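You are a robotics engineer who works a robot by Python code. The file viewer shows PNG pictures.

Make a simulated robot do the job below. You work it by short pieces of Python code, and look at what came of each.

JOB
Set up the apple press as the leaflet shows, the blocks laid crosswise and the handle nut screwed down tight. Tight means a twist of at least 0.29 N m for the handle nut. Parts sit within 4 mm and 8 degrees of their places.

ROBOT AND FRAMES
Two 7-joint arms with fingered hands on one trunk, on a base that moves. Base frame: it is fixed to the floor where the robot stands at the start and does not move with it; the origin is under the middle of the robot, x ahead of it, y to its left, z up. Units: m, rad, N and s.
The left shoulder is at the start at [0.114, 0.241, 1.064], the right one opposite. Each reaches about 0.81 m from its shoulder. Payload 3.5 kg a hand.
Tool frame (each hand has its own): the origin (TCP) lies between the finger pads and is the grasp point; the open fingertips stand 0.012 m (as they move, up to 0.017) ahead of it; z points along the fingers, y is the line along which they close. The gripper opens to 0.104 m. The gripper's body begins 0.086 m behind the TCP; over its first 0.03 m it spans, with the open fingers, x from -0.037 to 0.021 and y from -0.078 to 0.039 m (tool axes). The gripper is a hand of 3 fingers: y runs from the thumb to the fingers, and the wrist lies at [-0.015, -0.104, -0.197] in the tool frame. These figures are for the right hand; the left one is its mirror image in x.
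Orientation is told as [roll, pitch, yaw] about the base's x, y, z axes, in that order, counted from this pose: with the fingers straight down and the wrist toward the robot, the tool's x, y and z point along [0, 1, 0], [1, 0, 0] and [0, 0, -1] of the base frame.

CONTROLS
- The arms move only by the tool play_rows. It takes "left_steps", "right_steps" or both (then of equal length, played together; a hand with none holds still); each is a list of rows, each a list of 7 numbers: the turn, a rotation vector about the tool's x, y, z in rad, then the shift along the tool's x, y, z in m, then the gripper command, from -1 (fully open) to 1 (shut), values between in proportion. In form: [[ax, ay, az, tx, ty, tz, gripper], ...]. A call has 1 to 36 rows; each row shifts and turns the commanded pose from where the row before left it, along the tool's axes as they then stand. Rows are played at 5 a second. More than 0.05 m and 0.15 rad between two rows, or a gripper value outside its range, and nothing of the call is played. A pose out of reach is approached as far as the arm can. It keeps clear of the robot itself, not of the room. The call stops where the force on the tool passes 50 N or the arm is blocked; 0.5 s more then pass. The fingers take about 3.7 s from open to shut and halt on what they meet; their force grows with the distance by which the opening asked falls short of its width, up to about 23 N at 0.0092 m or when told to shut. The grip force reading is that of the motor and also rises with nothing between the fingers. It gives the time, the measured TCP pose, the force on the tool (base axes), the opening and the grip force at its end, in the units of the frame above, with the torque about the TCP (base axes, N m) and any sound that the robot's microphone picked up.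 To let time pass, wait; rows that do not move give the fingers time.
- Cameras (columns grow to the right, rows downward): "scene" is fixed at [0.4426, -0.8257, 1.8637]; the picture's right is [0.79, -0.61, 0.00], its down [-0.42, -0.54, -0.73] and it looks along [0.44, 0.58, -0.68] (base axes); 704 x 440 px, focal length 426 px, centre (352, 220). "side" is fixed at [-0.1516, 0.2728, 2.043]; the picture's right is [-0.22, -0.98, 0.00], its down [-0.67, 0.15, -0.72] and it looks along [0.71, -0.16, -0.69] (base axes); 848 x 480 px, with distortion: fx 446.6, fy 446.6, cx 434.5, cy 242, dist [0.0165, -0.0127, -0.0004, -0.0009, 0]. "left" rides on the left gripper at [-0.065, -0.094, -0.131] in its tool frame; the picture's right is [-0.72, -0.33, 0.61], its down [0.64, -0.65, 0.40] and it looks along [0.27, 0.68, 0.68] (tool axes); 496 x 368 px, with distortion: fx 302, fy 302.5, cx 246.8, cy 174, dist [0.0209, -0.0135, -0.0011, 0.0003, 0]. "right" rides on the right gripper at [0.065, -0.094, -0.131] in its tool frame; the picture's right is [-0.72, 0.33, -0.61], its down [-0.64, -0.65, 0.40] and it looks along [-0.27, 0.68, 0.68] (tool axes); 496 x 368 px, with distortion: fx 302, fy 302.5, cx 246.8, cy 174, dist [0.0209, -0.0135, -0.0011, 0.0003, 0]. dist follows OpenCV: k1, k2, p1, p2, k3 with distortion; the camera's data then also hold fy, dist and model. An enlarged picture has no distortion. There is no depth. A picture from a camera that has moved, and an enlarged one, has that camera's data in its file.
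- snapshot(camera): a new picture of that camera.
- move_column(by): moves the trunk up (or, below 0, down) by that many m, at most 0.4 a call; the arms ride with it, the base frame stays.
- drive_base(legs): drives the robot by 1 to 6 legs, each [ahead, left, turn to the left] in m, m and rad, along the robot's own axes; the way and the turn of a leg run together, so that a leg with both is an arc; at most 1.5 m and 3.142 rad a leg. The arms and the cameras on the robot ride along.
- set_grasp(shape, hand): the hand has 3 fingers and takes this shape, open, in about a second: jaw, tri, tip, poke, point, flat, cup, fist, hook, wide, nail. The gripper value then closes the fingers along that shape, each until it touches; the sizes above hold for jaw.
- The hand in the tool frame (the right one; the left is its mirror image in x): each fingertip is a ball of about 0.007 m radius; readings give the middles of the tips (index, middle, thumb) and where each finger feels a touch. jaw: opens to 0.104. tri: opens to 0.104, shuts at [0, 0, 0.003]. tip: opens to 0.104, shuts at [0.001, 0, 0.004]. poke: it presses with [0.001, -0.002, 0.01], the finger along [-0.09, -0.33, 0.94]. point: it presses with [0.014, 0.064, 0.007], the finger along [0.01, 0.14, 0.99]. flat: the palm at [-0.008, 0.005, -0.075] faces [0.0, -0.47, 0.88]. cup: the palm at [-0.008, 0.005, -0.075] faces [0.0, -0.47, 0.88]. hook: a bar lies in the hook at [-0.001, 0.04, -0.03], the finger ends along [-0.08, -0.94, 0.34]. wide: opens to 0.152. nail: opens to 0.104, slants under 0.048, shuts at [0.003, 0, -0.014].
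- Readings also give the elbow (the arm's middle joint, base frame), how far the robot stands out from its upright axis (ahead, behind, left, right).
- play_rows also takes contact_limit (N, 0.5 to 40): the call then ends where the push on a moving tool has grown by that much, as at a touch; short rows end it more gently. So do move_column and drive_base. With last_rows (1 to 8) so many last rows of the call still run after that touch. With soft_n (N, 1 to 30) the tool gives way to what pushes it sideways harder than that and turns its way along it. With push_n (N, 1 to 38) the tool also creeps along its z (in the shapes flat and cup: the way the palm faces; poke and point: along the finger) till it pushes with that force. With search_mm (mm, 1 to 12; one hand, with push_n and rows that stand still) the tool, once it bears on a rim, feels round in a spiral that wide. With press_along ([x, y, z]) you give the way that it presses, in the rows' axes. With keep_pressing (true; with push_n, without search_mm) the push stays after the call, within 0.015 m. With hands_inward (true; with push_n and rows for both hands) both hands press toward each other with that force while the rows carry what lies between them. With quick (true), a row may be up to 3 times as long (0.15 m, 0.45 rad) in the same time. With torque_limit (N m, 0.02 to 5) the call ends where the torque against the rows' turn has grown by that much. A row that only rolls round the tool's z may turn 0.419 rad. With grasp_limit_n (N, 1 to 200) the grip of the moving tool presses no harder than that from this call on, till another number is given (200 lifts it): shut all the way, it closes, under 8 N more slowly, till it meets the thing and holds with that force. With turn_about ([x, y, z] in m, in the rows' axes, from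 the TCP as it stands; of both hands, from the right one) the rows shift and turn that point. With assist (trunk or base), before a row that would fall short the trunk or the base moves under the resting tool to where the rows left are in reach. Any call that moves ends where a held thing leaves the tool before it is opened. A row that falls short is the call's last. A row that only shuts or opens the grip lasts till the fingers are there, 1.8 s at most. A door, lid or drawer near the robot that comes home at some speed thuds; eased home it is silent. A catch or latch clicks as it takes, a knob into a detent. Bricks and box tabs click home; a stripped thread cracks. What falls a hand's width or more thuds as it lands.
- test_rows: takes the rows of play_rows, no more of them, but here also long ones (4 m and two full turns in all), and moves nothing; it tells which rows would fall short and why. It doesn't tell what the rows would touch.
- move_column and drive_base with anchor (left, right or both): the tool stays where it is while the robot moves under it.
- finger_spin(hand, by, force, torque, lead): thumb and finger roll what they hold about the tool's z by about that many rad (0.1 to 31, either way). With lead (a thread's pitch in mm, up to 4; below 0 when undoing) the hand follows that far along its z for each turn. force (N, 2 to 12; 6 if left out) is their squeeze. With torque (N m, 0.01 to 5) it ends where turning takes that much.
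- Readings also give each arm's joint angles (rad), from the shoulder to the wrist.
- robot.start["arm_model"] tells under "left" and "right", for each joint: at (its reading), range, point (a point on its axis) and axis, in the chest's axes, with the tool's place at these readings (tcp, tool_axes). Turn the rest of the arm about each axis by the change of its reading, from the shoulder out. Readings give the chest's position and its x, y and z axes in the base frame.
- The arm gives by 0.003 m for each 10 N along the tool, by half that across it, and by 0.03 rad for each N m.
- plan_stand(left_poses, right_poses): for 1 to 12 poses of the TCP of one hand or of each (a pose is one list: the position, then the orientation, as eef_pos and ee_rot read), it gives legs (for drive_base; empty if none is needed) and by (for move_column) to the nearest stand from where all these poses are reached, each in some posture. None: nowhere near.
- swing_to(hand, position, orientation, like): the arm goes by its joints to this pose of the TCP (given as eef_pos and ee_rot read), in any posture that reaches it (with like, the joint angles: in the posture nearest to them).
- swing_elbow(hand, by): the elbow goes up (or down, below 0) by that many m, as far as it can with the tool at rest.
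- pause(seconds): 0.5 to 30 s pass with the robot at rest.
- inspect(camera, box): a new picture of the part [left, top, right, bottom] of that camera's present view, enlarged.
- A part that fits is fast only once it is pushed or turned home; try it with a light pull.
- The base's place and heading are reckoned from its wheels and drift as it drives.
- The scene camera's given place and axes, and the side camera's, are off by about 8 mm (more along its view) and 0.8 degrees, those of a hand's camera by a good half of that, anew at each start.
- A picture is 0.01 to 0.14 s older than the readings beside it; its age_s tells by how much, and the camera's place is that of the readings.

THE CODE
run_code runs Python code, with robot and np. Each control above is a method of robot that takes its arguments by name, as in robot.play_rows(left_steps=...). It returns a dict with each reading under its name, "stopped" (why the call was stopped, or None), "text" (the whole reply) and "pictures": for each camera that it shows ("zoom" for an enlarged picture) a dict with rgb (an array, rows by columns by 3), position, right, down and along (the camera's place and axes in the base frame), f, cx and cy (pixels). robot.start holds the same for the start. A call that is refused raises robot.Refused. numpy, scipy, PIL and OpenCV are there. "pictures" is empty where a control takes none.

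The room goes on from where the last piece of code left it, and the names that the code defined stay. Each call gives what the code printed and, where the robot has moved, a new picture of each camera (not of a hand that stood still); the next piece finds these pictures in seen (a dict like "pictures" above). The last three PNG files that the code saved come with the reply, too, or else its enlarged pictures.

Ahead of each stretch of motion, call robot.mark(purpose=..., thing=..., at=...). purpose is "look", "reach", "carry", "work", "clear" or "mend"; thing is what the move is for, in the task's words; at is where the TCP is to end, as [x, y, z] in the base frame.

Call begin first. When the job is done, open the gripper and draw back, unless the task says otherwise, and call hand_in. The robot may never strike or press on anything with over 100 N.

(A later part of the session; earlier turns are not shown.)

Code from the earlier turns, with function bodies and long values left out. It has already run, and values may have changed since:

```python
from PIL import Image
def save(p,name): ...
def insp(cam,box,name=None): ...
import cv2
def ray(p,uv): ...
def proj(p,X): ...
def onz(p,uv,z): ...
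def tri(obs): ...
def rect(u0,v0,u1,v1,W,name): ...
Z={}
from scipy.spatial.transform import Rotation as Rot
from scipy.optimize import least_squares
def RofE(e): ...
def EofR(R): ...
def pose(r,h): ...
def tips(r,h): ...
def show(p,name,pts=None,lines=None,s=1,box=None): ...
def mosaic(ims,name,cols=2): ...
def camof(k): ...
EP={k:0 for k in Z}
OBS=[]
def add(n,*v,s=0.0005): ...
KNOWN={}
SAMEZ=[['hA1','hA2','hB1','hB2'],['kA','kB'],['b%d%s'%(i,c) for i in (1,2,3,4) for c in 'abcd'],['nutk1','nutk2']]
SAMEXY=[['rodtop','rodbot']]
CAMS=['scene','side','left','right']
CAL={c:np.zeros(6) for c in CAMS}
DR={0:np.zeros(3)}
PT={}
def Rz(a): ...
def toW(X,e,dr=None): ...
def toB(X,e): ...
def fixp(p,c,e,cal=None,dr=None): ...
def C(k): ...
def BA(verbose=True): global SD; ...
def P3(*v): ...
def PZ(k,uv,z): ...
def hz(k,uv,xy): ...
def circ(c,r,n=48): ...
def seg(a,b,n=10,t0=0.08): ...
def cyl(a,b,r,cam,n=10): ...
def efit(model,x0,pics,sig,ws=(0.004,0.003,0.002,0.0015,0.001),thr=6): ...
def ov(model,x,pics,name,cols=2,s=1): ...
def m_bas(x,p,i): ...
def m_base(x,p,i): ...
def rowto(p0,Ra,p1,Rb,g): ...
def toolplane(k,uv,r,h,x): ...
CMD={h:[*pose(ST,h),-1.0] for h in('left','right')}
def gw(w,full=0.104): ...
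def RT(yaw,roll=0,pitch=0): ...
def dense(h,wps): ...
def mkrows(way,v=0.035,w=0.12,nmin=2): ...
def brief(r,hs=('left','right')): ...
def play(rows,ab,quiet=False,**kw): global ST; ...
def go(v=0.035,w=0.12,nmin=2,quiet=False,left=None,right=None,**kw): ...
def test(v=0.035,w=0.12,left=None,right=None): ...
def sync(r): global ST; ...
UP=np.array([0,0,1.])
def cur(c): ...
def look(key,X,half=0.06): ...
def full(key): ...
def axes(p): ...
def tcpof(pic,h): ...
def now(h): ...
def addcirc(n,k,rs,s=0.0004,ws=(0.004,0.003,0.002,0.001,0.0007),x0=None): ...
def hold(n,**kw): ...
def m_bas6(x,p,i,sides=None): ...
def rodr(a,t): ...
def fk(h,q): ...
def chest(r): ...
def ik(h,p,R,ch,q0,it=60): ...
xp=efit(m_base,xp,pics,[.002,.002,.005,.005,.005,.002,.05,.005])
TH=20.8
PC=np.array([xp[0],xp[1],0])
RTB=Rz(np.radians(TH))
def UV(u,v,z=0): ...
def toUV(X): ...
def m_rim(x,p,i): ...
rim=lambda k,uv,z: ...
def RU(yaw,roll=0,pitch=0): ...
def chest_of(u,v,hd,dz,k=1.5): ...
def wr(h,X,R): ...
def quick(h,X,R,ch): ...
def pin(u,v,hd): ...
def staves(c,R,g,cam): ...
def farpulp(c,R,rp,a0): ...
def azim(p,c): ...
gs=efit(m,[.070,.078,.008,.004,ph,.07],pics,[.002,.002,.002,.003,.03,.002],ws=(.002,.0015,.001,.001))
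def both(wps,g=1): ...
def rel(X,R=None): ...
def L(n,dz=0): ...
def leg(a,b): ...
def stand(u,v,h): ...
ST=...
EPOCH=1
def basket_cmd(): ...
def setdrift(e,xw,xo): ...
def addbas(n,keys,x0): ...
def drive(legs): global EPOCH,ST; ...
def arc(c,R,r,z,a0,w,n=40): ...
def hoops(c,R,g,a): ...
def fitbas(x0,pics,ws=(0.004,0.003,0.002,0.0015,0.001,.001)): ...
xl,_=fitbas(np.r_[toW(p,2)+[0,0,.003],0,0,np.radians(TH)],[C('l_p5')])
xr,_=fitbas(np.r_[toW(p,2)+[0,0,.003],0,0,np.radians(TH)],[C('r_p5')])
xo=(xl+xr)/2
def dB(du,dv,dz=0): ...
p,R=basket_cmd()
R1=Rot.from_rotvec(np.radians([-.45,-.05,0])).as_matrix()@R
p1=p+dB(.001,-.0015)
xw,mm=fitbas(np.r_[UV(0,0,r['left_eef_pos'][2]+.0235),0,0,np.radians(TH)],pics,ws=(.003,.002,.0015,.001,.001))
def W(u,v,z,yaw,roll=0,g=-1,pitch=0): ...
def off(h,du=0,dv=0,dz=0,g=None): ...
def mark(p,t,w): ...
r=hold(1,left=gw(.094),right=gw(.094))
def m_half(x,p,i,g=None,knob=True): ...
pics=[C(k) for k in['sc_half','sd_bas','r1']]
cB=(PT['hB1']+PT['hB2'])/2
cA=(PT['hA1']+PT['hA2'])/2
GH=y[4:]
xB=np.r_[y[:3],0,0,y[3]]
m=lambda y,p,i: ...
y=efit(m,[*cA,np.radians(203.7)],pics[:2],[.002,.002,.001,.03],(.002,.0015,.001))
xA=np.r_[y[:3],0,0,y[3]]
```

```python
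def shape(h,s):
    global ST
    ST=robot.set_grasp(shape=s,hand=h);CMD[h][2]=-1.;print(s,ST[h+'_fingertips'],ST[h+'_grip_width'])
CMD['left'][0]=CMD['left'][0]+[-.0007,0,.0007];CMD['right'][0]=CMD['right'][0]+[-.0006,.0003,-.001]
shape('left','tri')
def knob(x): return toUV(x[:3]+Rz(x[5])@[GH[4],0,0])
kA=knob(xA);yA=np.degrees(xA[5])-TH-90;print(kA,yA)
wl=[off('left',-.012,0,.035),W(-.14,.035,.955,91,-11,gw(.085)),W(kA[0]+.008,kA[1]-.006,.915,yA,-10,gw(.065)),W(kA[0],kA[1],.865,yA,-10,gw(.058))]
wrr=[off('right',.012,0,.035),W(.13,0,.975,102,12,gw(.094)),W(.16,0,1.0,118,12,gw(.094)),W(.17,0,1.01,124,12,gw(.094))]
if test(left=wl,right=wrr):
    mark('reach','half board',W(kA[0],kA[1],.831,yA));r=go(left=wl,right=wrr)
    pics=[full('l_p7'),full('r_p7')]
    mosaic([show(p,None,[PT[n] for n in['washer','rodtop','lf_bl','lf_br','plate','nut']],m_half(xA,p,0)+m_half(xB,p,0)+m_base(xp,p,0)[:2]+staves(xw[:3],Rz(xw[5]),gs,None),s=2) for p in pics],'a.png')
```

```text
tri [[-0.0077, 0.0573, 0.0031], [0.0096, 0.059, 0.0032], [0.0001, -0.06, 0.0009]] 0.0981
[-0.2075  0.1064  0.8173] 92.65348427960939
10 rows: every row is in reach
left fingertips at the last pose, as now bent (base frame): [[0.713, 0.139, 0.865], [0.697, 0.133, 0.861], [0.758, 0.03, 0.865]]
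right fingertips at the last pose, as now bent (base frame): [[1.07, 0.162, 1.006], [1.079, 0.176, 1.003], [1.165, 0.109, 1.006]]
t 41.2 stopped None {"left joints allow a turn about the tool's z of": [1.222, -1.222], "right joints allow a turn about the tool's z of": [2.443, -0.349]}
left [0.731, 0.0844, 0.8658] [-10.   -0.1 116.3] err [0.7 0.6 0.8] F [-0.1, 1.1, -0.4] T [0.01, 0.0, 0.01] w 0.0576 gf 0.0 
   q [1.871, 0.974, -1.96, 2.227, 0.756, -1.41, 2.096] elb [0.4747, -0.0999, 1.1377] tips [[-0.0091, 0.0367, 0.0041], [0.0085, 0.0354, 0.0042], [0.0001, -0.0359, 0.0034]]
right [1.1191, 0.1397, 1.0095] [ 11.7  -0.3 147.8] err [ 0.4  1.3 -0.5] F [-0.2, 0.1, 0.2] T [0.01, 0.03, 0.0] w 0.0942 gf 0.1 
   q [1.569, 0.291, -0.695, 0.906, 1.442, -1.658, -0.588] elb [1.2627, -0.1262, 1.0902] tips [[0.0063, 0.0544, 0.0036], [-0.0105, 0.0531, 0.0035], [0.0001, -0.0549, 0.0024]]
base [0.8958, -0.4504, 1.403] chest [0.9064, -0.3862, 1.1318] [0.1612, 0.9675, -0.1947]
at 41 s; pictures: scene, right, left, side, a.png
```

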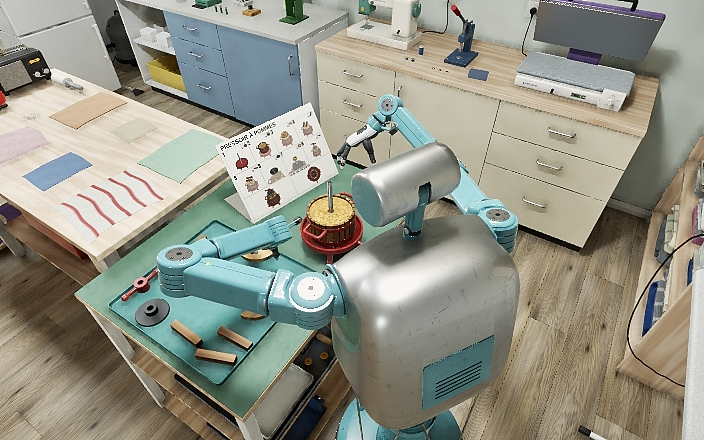

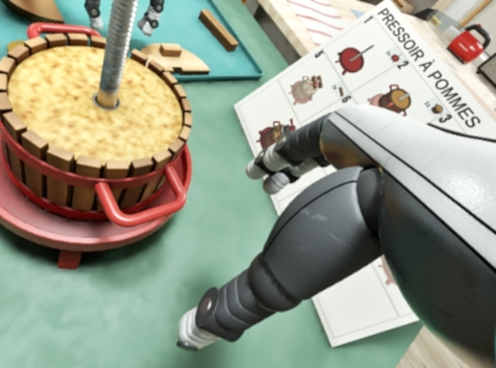

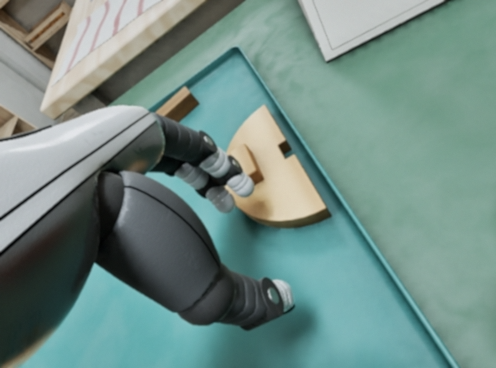

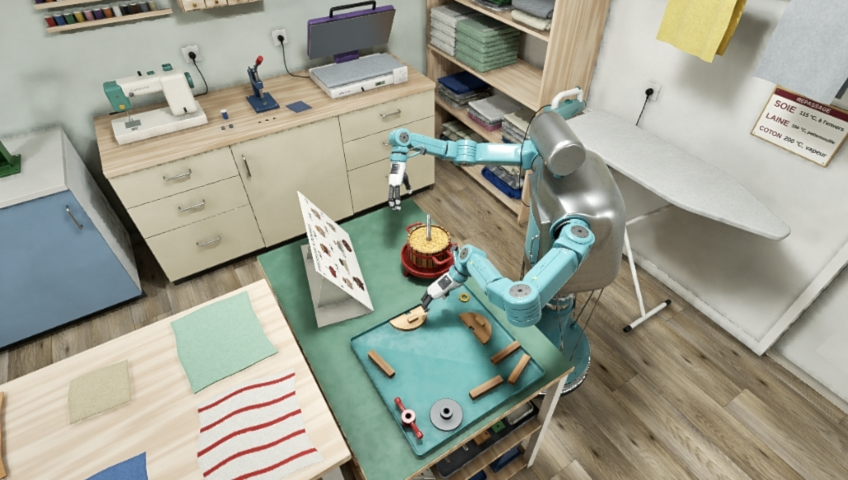

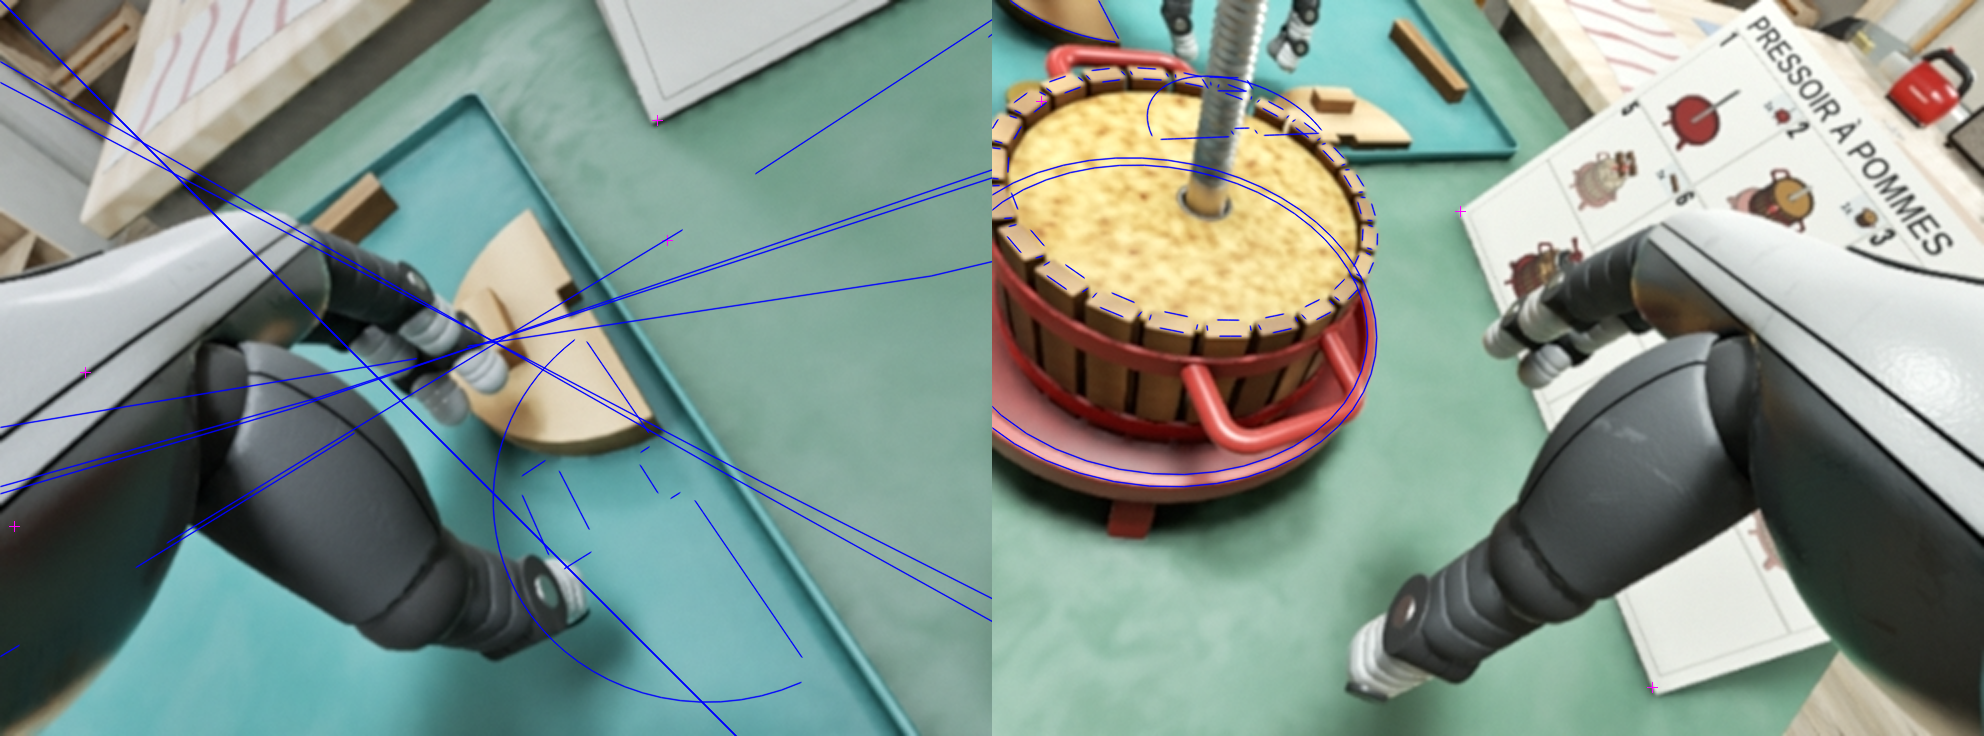

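```python
def show(p,name,pts=None,lines=None,s=1,box=None):
    im=np.asarray(p['rgb']).astype(np.uint8).copy()
    if s!=1: im=cv2.resize(im,None,fx=s,fy=s,interpolation=cv2.INTER_CUBIC)
    f=lambda X:((proj(p,X)+0.5)*s-0.5)
    def vis(X):
        d=np.atleast_2d(X)-p['position'];return (d@p['along'])/np.linalg.norm(d,axis=1)>0.62
    for X in (pts if pts is not None else []):
        if vis(X)[0]: q=f(X); cv2.drawMarker(im,(int(round(q[0])),int(round(q[1]))),(255,0,255),cv2.MARKER_CROSS,11,1)
    for L in (lines or []):
        L=np.array(L);L=L[vis(L)]
        if len(L)>1: cv2.polylines(im,[np.round(np.clip(f(L),-1e4,1e4)*16).astype(np.int32)],False,(0,0,255),1,cv2.LINE_AA,4)
    if name: Image.fromarray(im).save(name)
    return im
def m_blk(x,p,i,g=(.055,.011,.020)):
    "x: centre of the top face, tilt (2), heading of the length"
    R=Rot.from_rotvec([x[3],x[4],0]).as_matrix()@Rz(x[5]);c=np.array(x[:3]);a,b,h=g;f=lambda *v:c+R@np.array(v)
    k=[(-a,-b),(a,-b),(a,b),(-a,b)]
    return [seg(f(*k[j],0),f(*k[(j+1)%4],0),[20,6][j%2],[.04,.15][j%2]) for j in range(4)]
def flatfit(model,x0,pics,sz=.0003,ws=(.003,.002,.0015,.001,.001),**kw):
    y=efit(lambda y,p,i:model([*y[:3],0,0,y[3]],p,i),[*x0[:3],x0[5]],pics,[.004,.004,sz,.05],ws,**kw);return np.r_[y[:3],0,0,y[3]]
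def pr(n,x): print(n,toUV(x[:3]),'tilt(u,v)',np.degrees(np.r_[x[3:5],0]@RTB)[:2].round(2),'yaw',round(np.degrees(x[5])-TH,2))
XBK={}
for i in(1,2,3,4):
    q=np.array([PT['b%d%s'%(i,c)] for c in 'abcd']);d=(q[0]+q[3]-q[1]-q[2]) if i<4 else (q[0]+q[1]-q[2]-q[3]);XBK[i]=np.r_[q.mean(0),0,0,np.arctan2(d[1],d[0])]
a1=PZ('l_p7',(264,104.5),.8173);a2=PZ('l_p7',(327,208),.8173);d=a1-a2
x0=np.r_[(a1+a2)/2,0,0,np.arctan2(d[1],d[0])+np.pi/2]
ps=look('sd_A',x0[:3],.1);pl=look('l_A',x0[:3],.08);prr=look('r_A',x0[:3],.08);pt=look('sd_tray',UV(-.39,.17,.81),.24)
xAs=flatfit(m_half,x0,[ps]);xAl=flatfit(m_half,x0,[pl]);pr('A side',xAs);pr('A left',xAl)
mosaic([show(ps,None,None,m_half(xAs,ps,0)),show(pl,None,None,m_half(xAl,pl,0)),show(prr,None,None,m_half(xAs,pl,0)),show(pt,None,[PT[n] for n in['washer','plate','nut']],m_half(xB,pt,0)+sum([m_blk(XBK[i],pt,0) for i in XBK],[]))],'a.png')
mosaic([show(look(k,PT[n],.04),None,[PT[n]]) for k,n in[('l_lf7','lf_bl'),('r_lf7','lf_bl'),('r_lg7','lf_br'),('r_b47','b4a')]],'b.png')
```

```text
n 92 inl 0.96 sd [0.0003 0.0001 0.0003 0.0029]
n 90 inl 0.87 sd [0.0001 0.0002 0.0003 0.0019]
A side [-0.1608  0.1932  0.8174] tilt(u,v) [0. 0.] yaw 179.0
A left [-0.1627  0.1945  0.8188] tilt(u,v) [0. 0.] yaw 178.96
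at 41 s; pictures: a.png, b.png
```

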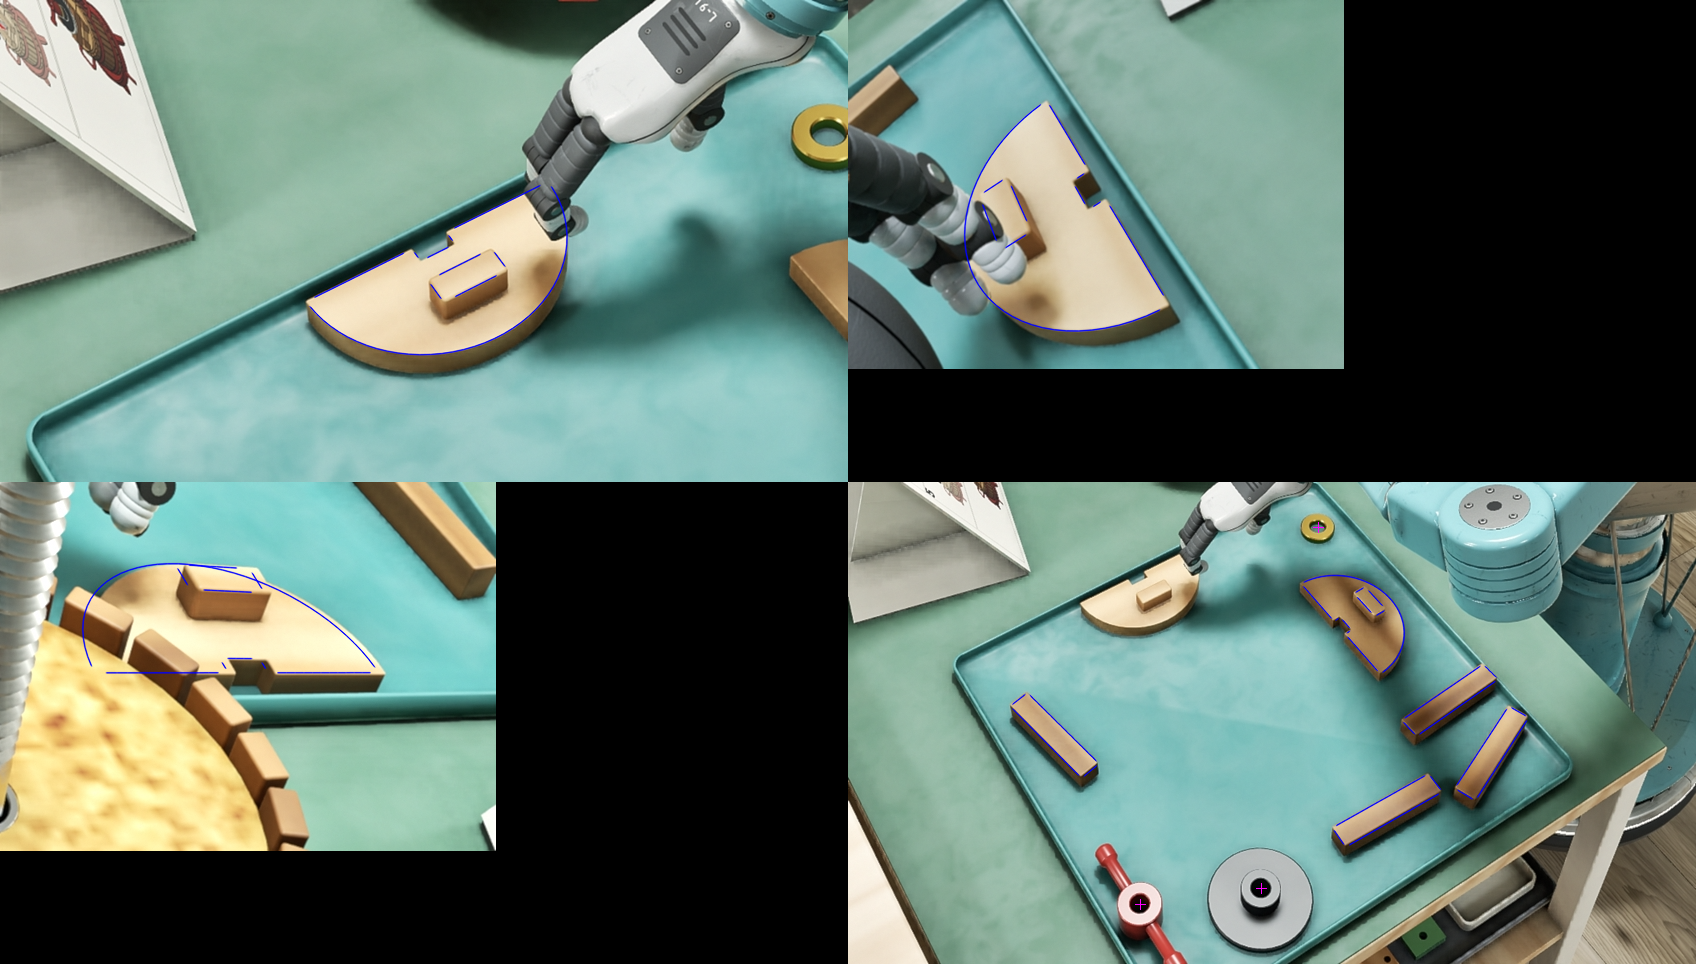

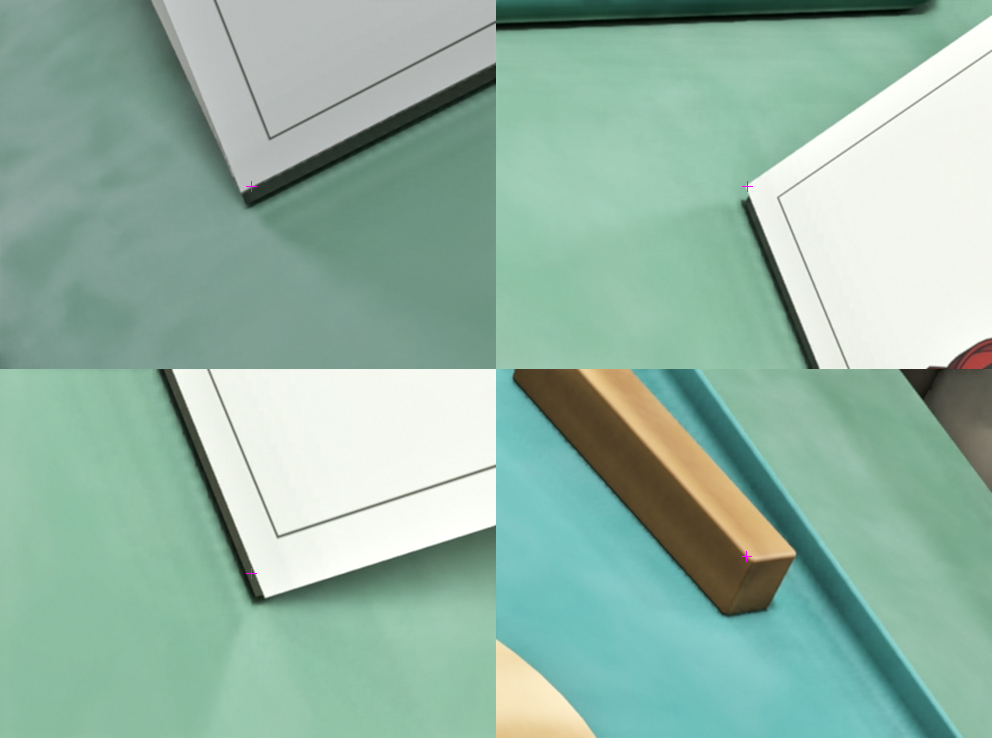

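```python
add('lf_bl',('l_lf7',(241.5,192)),('r_lf7',(250,188.5)),('sd_A',(196,231)));add('lf_br',('r_lg7',(265,227)),s=.001)
add('b4a',('r_b47',(253,190)));add('b4b',('r_b47',(299,185)))
add('cA7',('sd_A',tuple(proj(ps,xAs[:3]))),('l_A',tuple(proj(pl,xAl[:3]))));SAMEZ[0].append('cA7')
add('hA7',('sd_A',(306,301)),('l_A',(198,100)),('r_A',(383,191)));SAMEZ[0].append('hA7')
pics=[look('sc_p7',UV(0,0,.94),.11),look('sd_p7',UV(0,0,.94),.11)]
xw,mm=fitbas(xw,pics,ws=(.002,.0015,.001));pr('basket',xw)
addbas('hole7',['sc_p7','sd_p7','r_p7'],xw)
OBS[:]=[o for o in OBS if not(o[0]=='b2d' and o[1]=='sd_blk')]
OBS[:]=[(n,k,uv,.0004 if n.startswith('hole') else s) for n,k,uv,s in OBS]
from scipy.sparse import lil_matrix
PN={}
def gid(k): return (camof(k),)+tuple(np.round(Z[k]['position'],4))
def noisy(p,n):
    q=dict(p);q['position']=p['position']+n[:3];M=Rot.from_rotvec(n[3:]).as_matrix()@axes(p);q['right'],q['down'],q['along']=M.T;return q
def C(k):
    p=fixp(Z[k],camof(k),EP.get(k,0));return noisy(p,PN[gid(k)]) if gid(k) in PN else p
def BA():
    global SD
    names=sorted({o[0] for o in OBS if o[0] not in KNOWN});keys=sorted({o[1] for o in OBS});eps=sorted({EP.get(k,0) for k in keys if k[0]!='s'}-{0})
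    G=sorted({gid(k) for k in keys if k[0]!='s'});kg={k:gid(k) for k in keys}
    for n in names:
        if n not in PT: PT[n]=tri([(C(k),uv) for m,k,uv,s in OBS if m==n])[0]
    loc=np.array([(lambda d:d[:2]/d[2])(np.linalg.solve(axes(Z[k]),ray(Z[k],uv)[1])) for n,k,uv,s in OBS]);S=np.array([o[3] for o in OBS])
    rep={kg[k]:k for k in keys}
    def unp(x):
        cal={c:x[6*i:6*i+6] for i,c in enumerate(CAMS)};dr=dict(DR);o=24;pn={}
        for e in eps: dr[e]=x[o:o+3];o+=3
        for g in G: pn[g]=x[o:o+6];o+=6
        return cal,dr,{n:x[o+3*i:o+3*i+3] for i,n in enumerate(names)},pn
    def res(x):
        cal,dr,P,pn=unp(x);cp={}
        for g,k in rep.items():
            p=fixp(Z[k],camof(k),EP.get(k,0),cal,dr);p=noisy(p,pn[g]) if g in pn else p;cp[g]=(p['position'],axes(p))
        c=np.array([((toW(*KNOWN[n],dr) if n in KNOWN else P[n])-cp[kg[k]][0])@cp[kg[k]][1] for n,k,uv,s in OBS])
        out=[((c[:,:2]-loc*c[:,2:])/S[:,None]).ravel()]
        for c in CAMS:
            f=1 if c in('scene','side') else 0.55;out+=[cal[c][:3]/(0.009*f),cal[c][3:]/(np.array([0.005,0.005,0.009])*f)]
        out+=[dr[e]/.1 for e in eps]+[pn[g]/np.array([.0009]*3+[.002]*3) for g in G]
        for g in SAMEZ: z=np.array([P[n][2] for n in g]);out.append((z-z.mean())/0.0002)
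        for g in SAMEXY: z=np.array([P[n][:2] for n in g]);out.append(((z-z.mean(0))/0.0002).ravel())
        return np.concatenate(out)
    x0=np.concatenate([CAL[c] for c in CAMS]+[DR[e] for e in eps]+[PN.get(g,np.zeros(6)) for g in G]+[PT[n] for n in names])
    so=least_squares(res,x0,loss='soft_l1',f_scale=2,x_scale=0.001,max_nfev=15)
    cal,dr,P,pn=unp(so.x);CAL.update(cal);DR.update(dr);PT.update(P);PN.update(pn)
    SD=unp(np.sqrt(np.diag(np.linalg.pinv(so.jac.T@so.jac))));r=so.fun[:2*len(OBS)].reshape(-1,2)
    for c in CAMS: print(c,CAL[c],SD[0][c])
    print(DR[EPOCH],SD[1][EPOCH],'rms',np.sqrt((r**2).mean()))
    for o,e in zip(OBS,r):
        if np.linalg.norm(e)>2.5: print('big',o,e)
BA()
pics=[C(k) for k in ['sc_base','sd_base']]
xp=efit(m_base,xp,pics,[.002,.002,.005,.005,.005,.002,.05,.005]);print(xp);PC[:2]=xp[:2]
for n in['rodtop','hole7','washer','plate','nut','cA7']: print(n,toUV(PT[n]),SD[2][n])
xA=flatfit(m_half,np.r_[PT['cA7'],xAs[3:]],[C('sd_A'),C('l_A')]);pr('A',xA);kA=knob(xA);print(kA)
```

```text
n 1074 inl 0.85 sd [0.     0.     0.     0.0007 0.0005 0.0005]
[1.0017 0.0343 0.9345] [ 0.1248  0.1323 20.7996]
basket [-0.0006 -0.0002  0.9345] tilt(u,v) [0.16 0.08] yaw -0.0
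n 517 inl 0.82 sd [0.0003 0.0004 0.0005 0.0009 0.0009 0.0009]
[1.0017 0.0346 0.934 ] [ 0.0418  0.0846 20.7229]
n 545 inl 0.87 sd [0.0005 0.0001 0.0005 0.001  0.0008 0.0009]
[1.0028 0.0342 0.9336] [ 0.2618  0.0889 20.9012]
n 379 inl 0.88 sd [0.0001 0.     0.0002 0.0012 0.0011 0.0008]
[1.0025 0.0338 0.9354] [-0.125   0.313  20.6157]
scene [-0.0075 -0.0047 -0.0019 -0.0071 -0.0035  0.0027] [0.0014 0.0018 0.0016 0.0024 0.002  0.0025]
side [-0.002  -0.0023 -0.0052  0.0038 -0.0039 -0.0074] [0.0019 0.002  0.0016 0.0027 0.0027 0.0027]
left [-0.0005  0.0025  0.0032  0.0011 -0.0022 -0.0026] [0.0025 0.0024 0.0025 0.001  0.0009 0.0012]
right [ 0.0039  0.0025  0.0002  0.0007  0.     -0.0042] [0.002  0.0024 0.0025 0.0011 0.0008 0.0012]
[ 0.0352 -0.0289 -0.0486] [0.002  0.0015 0.0027] rms 0.586436974470102
big ('b4d', 'sd_bas', (136, 439), 0.0005) [ 0.1161 -2.6799]
n 331 inl 0.94 sd [0.0001 0.     0.0001 0.0001 0.0001 0.     0.0229 0.0033]
[ 1.0011  0.0354  0.86    0.1057  0.0998  0.0079 -1.2075  0.8431]
rodtop [ 0.0002 -0.0006  1.0528] [0.0017 0.0011 0.0012]
hole7 [-0.0008 -0.0002  0.9351] [0.0016 0.0011 0.0012]
washer [-0.2102 -0.0156  0.8102] [0.0013 0.0008 0.0014]
plate [-0.5293  0.2799  0.8293] [0.0007 0.0008 0.0014]
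nut [-0.484   0.3783  0.8331] [0.0008 0.0009 0.0014]
cA7 [-0.1614  0.1927  0.8183] [0.0013 0.001  0.0013]
n 183 inl 0.9 sd [0.0001 0.0001 0.0001 0.0015]
A [-0.1614  0.1927  0.8185] tilt(u,v) [0. 0.] yaw 179.19
[-0.2012  0.1932  0.8185]
at 41 s; pictures: 178_zoom.png, 180_zoom.png
```

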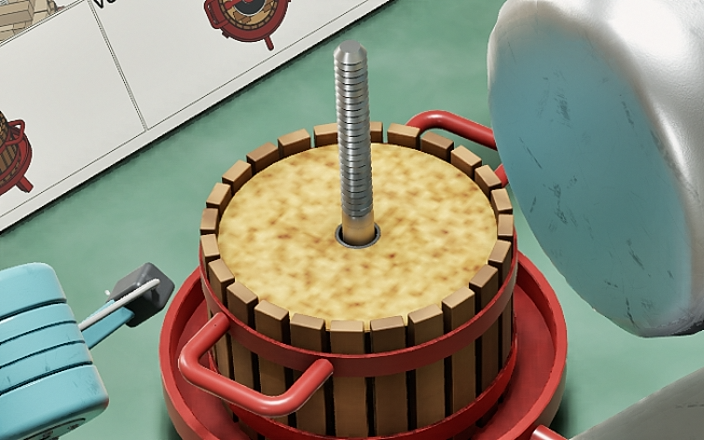

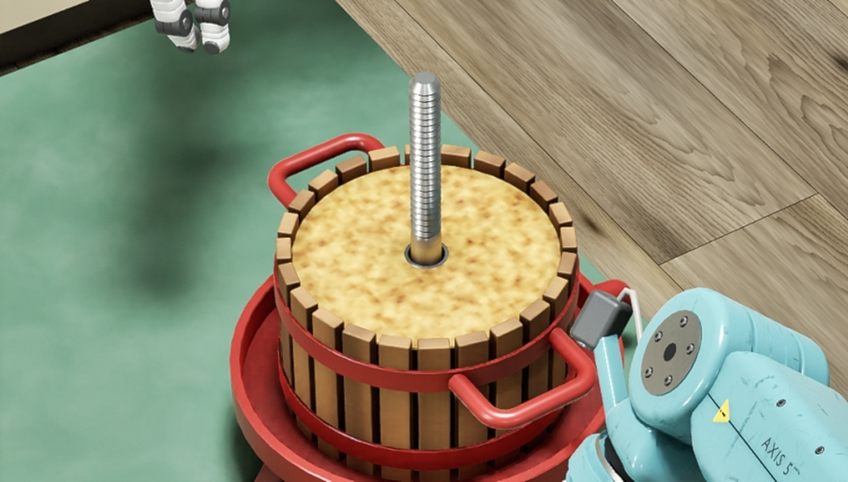

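```python
def Wt(u,v,z,yaw,roll=0,g=-1,t=(0,0,.004),pitch=0):
    "pose that puts the tool point t at (u,v,z)"
    p,R,g=W(u,v,z,yaw,roll,g,pitch);return (p-R@np.array(t),R,g)
def Tw(h):
    "commanded TCP in the world"
    return toW(CMD[h][0],EPOCH),Rz(DR[EPOCH][2])@CMD[h][1]
def Tpic(k):
    p,R=tcpof(Z[k],camof(k));return toW(p,EP[k]),Rz(DR[EP[k]][2])@R
yA=np.degrees(xA[5])-TH-90
wl=[Wt(kA[0],kA[1]-.008,.856,yA,-10,gw(.058)),Wt(kA[0],kA[1],.846,yA,-10,gw(.056)),Wt(kA[0],kA[1],.829,yA,-10,gw(.052))]
mark('reach','half board',wl[-1]);r=go(v=.02,left=wl)
pl=look('l_A2',xA[:3]+[-.02,0,0],.08);x=flatfit(m_half,xA,[pl],sz=.002);pr('A',x)
p,R=Tpic('l_A2');print('knob in tool',R.T@(UV(*knob(x))+UP*.0105-p))
ps=look('sd_A2',xA[:3],.08)
mosaic([show(pl,None,None,m_half(x,pl,0),s=1.5),show(ps,None,None,m_half(xA,ps,0))],'a.png')
```

```text
t 43.5 stopped None {"left joints allow a turn about the tool's z of": [0.873, -2.443]}
left [0.6989, 0.1666, 0.8352] [ -9.9  -0.3 112.6] err [-1.3  0.5  2.3] F [0.6, 0.6, -0.2] T [-0.02, -0.04, 0.0] w 0.0505 gf 0.0 
   q [1.845, 0.948, -2.005, 1.874, 0.773, -1.098, 1.855] elb [0.4792, -0.0943, 1.1283] tips [[-0.0091, 0.0317, 0.0035], [0.0088, 0.033, 0.0035], [-0.0002, -0.0336, 0.0031]]
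base [0.8958, -0.4504, 1.403] chest [0.9064, -0.3835, 1.1282] [0.1611, 0.9672, -0.1965]
n 53 inl 0.98 sd [0.0002 0.0003 0.0004 0.002 ]
A [-0.1617  0.1917  0.8198] tilt(u,v) [0. 0.] yaw 179.25
knob in tool [-0.0013 -0.0016  0.0047]
at 43 s; pictures: scene, left, side, a.png
```

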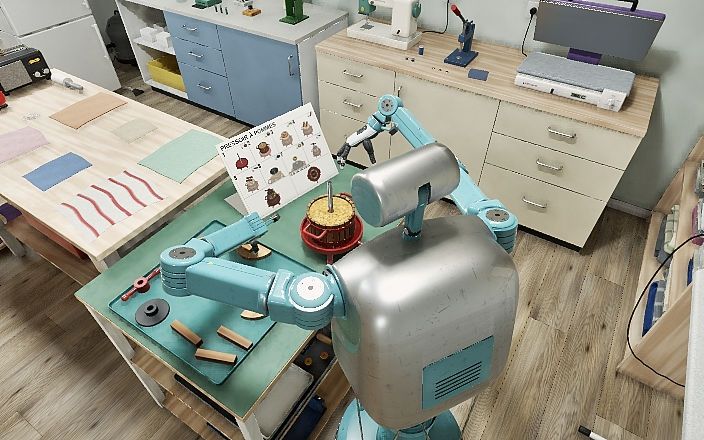

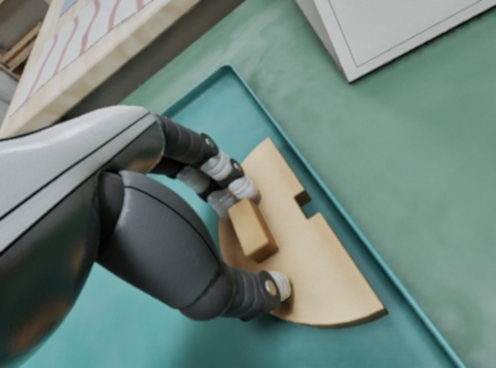

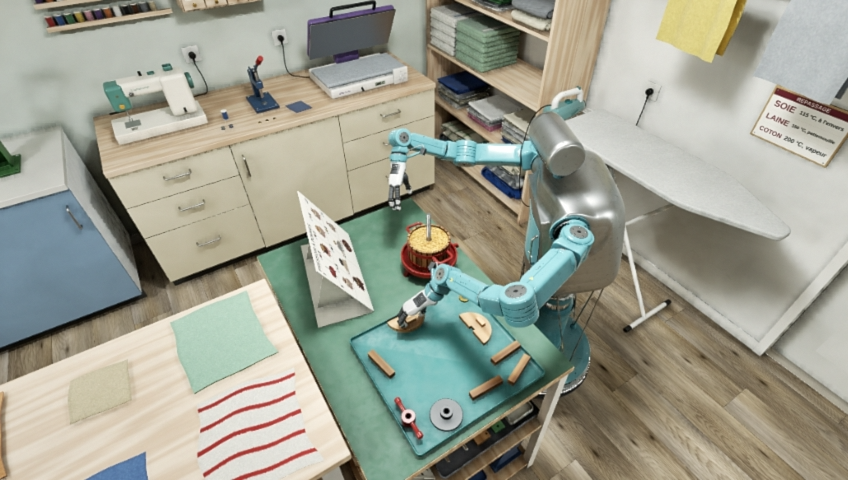

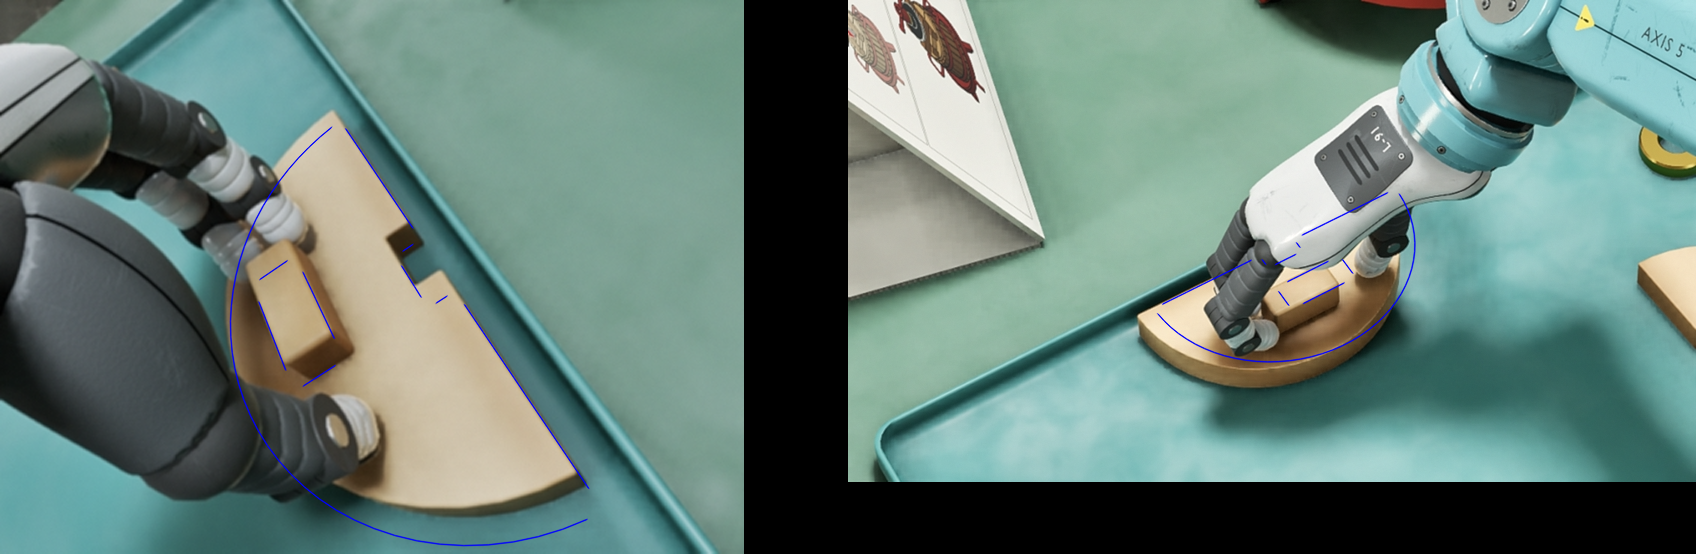

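```python
x0=xA.copy();x0[:3]+=RTB@[0,.009,0]
xs=flatfit(m_half,x0,[ps]);pr('side',xs)
x=flatfit(m_half,xs,[pl],sz=.002);pr('left',x)
p,R=Tpic('l_A2');print('knob in tool',R.T@(UV(*knob(x))+UP*.0105-p));p,R=Tw('left');print('by side cam',R.T@(UV(*knob(xs))+UP*.0105-p))
ps2=look('sd_A3',xA[:3],.08);pr('side now',flatfit(m_half,xs,[ps2]))
p,R=Tpic('l_A2');tp=p+np.array(ST['left_fingertips'])@R.T
mosaic([show(pl,None,tp,m_half(x,pl,0),s=1.5),show(ps2,None,tp,m_half(xs,ps,0))],'a.png')
```

```text
n 79 inl 0.78 sd [0.0002 0.0001 0.0003 0.003 ]
side [-0.161   0.2012  0.8186] tilt(u,v) [0. 0.] yaw 178.88
n 87 inl 0.93 sd [0.0001 0.0001 0.0003 0.0018]
left [-0.1616  0.2     0.8186] tilt(u,v) [0. 0.] yaw 179.22
knob in tool [-0.001   0.0068  0.006 ]
by side cam [-0.0003  0.0088  0.0039]
n 78 inl 0.78 sd [0.0002 0.0001 0.0003 0.0031]
side now [-0.161   0.2012  0.8187] tilt(u,v) [0. 0.] yaw 178.85
at 43 s; pictures: a.png
```

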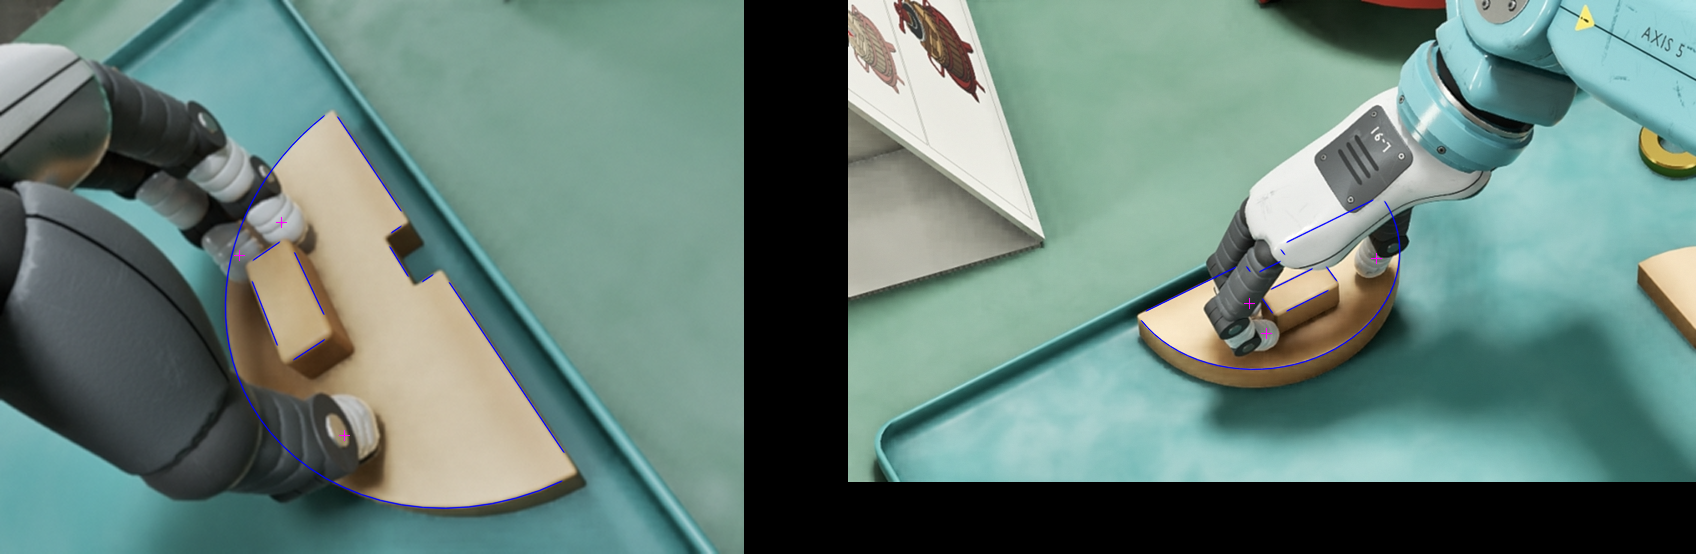

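```python
r=go(left=[off('left',.0004,.0075,-.001,gw(.044))],quiet=True)
r=hold(1,left=1.0,grasp_limit_n=10)
pl=look('l_A4',xs[:3]+[-.02,0,0],.08);ps=look('sd_A4',xs[:3],.08)
def fit6(model,x0,pics,ws=(.003,.002,.0015,.001,.001),sig=(.004,.004,.004,.05,.05,.05)): return efit(model,x0,pics,sig,ws)
x=fit6(m_half,xs,[pl]);pr('left',x)
p,R=Tpic('l_A4');print('knob in tool',R.T@(UV(*knob(x))+UP*.0105-p))
mosaic([show(pl,None,None,m_half(x,pl,0),s=1.5),show(ps,None,None,m_half(x,ps,0))],'a.png')
```

```text
t 45.8 stopped None {'left_mean force': [-0.04, 0.05, 0.04], 'left_touch': [[-0.0093, 0.0168, 0.0046], [0.008, 0.0181, 0.0051], [0.0, -0.0194, 0.0033]], 'right_mean force': [-0.14, 0.17, -0.18], "left joints allow a turn about the tool's z of": [0.873, -2.269]}
left [0.6973, 0.1723, 0.8343] [ -9.9  -0.4 112.6] err [-0.3 -0.8  2.4] F [-0.5, 0.2, 0.5] T [0.03, 0.06, 0.0] w 0.0309 gf 10.4 
   q [1.84, 0.941, -2.002, 1.843, 0.782, -1.08, 1.836] elb [0.4833, -0.0918, 1.127] tips [[-0.0092, 0.0221, 0.0034], [0.0094, 0.0216, 0.0036], [0.0, -0.0244, 0.0025]]
base [0.8958, -0.4504, 1.403] chest [0.9064, -0.3833, 1.1282] [0.1611, 0.9671, -0.1966]
n 88 inl 0.91 sd [0.0001 0.0001 0.0004 0.0047 0.0069 0.0019]
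left [-0.161   0.1995  0.8192] tilt(u,v) [-0.57  0.01] yaw 178.58
knob in tool [-0.0006 -0.0009  0.0047]
at 46 s; pictures: scene, left, side, a.png
```

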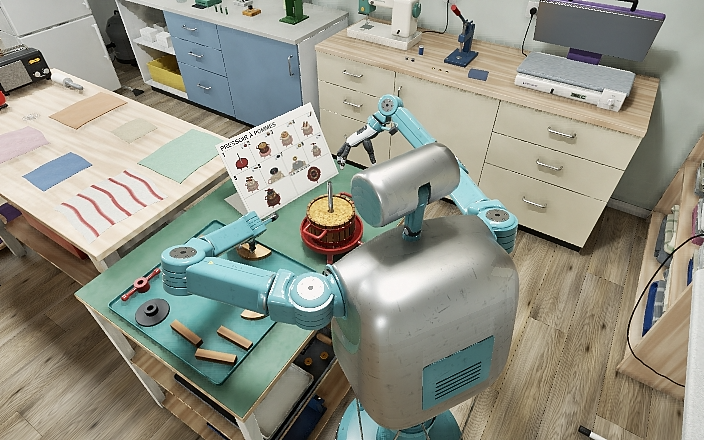

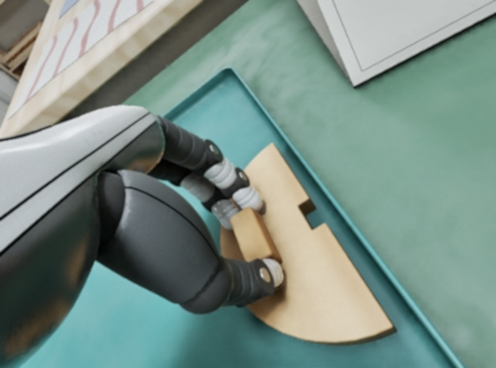

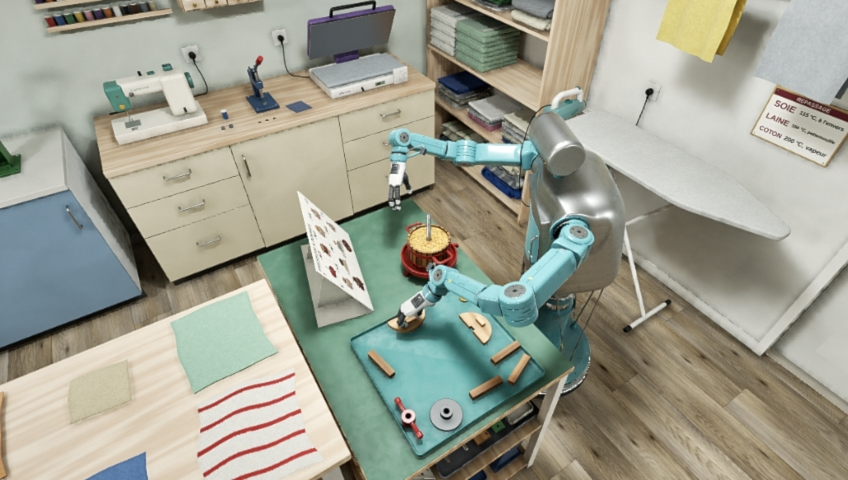

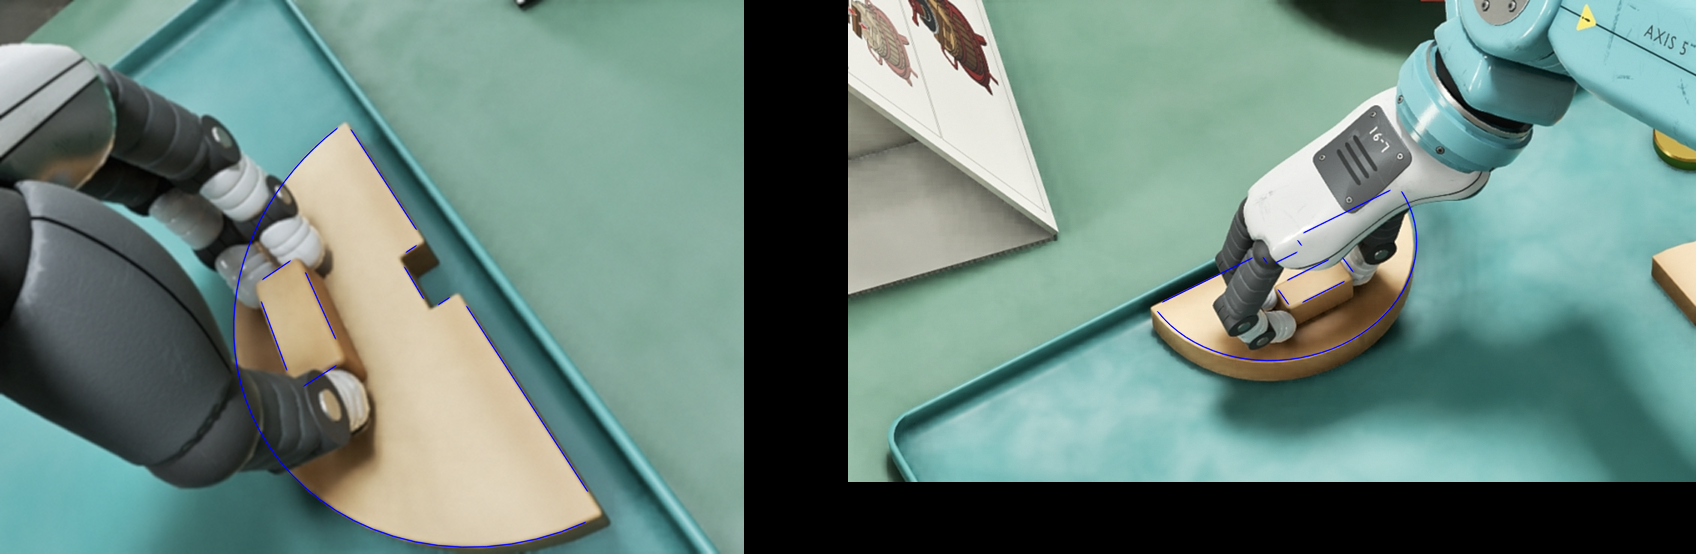

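```python
def Rof(x): return Rot.from_rotvec([x[3],x[4],0]).as_matrix()@Rz(x[5])
def xof(p,R):
    z=R[:,2];a=np.cross(UP,z);a=a/max(np.linalg.norm(a),1e-12)*np.arccos(np.clip(z[2],-1,1));Q=Rot.from_rotvec(a).as_matrix().T@R
    return np.r_[p,a[:2],np.arctan2(Q[1,0],Q[0,0])]
HELD={}
def sethold(h,x): p,R=Tw(h);HELD[h]=(R.T@(x[:3]-p),R.T@Rof(x))
def heldx(h): p,R=Tw(h);return xof(p+R@HELD[h][0],R@HELD[h][1])
def O(u,v,z,yaw,h='left',g=1.):
    R=Rz(np.radians(yaw+TH))@HELD[h][1].T;p=UV(u,v,z)-R@HELD[h][0];return (toB(p,EPOCH),Rz(-DR[EPOCH][2])@R,g)
x[3:5]=0;sethold('left',x)
wl=[off('left',0,0,.035),O(-.14,.165,.935,155),O(-.06,.095,.973,108),O(-.006,.045,.972,91),O(0,.016,.967,90)]
if test(left=wl):
    mark('carry','half board',O(0,0,.949,90));r=go(left=wl)
def meas(model,x0,keys,half=.08,name='a.png',extra=None,fit=fit6):
    ims=[];out={}
    for k in keys:
        p=look(k,x0[:3],half);x=fit(model,x0,[p]);pr(k,x);out[k]=x
        ims.append(show(p,None,None,model(x,p,0)+(extra(p) if extra else []),s=1.3 if k[0]!='s' else 1))
    mosaic(ims,name);return out
rodl=lambda p:cyl(UV(0,0,.95),UV(0,0,1.05),.008,p['position'])
o=meas(m_half,heldx('left'),['l_a','r_a','sd_a','sc_a'],extra=rodl)
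```

```text
17 rows: every row is in reach
left fingertips at the last pose, as now bent (base frame): [[0.965, 0.122, 0.978], [0.958, 0.138, 0.975], [0.919, 0.111, 0.978]]
t 49.6 stopped None {'left_touch': [[-0.0093, 0.0166, 0.004], [0.0074, 0.017, 0.004], [-0.0001, -0.0189, 0.0028]], "left joints allow a turn about the tool's z of": [1.047, -2.618]}
left [0.942, 0.1212, 0.9785] [-9.6  0.1 24.4] err [ 1.8 -0.5 -1.3] F [0.0, -0.4, -2.0] T [0.04, 0.02, -0.01] w 0.0304 gf 10.7 
   q [1.918, 0.513, -1.655, 1.429, 1.918, -0.948, -0.08] elb [0.5952, -0.0355, 1.1606] tips [[-0.0092, 0.0221, 0.0034], [0.0094, 0.0216, 0.0036], [0.0, -0.0244, 0.0025]]
base [0.8958, -0.4504, 1.403] chest [0.9065, -0.3833, 1.1282] [0.1611, 0.9672, -0.1966]
n 85 inl 0.92 sd [0.0001 0.0001 0.0004 0.0088 0.0056 0.002 ]
l_a [0.0023 0.0148 0.9616] tilt(u,v) [0.08 0.25] yaw 90.22
n 73 inl 0.88 sd [0.0008 0.0004 0.0009 0.0084 0.0069 0.0041]
r_a [0.0035 0.0144 0.9652] tilt(u,v) [0.45 1.87] yaw 91.2
n 72 inl 0.72 sd [0.0029 0.0005 0.0026 0.0065 0.0054 0.0046]
sd_a [0.0004 0.017  0.9645] tilt(u,v) [-2.18 -0.7 ] yaw 89.3
n 85 inl 0.87 sd [0.0013 0.0023 0.0024 0.0056 0.0039 0.0036]
sc_a [-0.002   0.0143  0.9652] tilt(u,v) [-0.06  0.34] yaw 90.16
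at 50 s; pictures: scene, left, side, a.png
```

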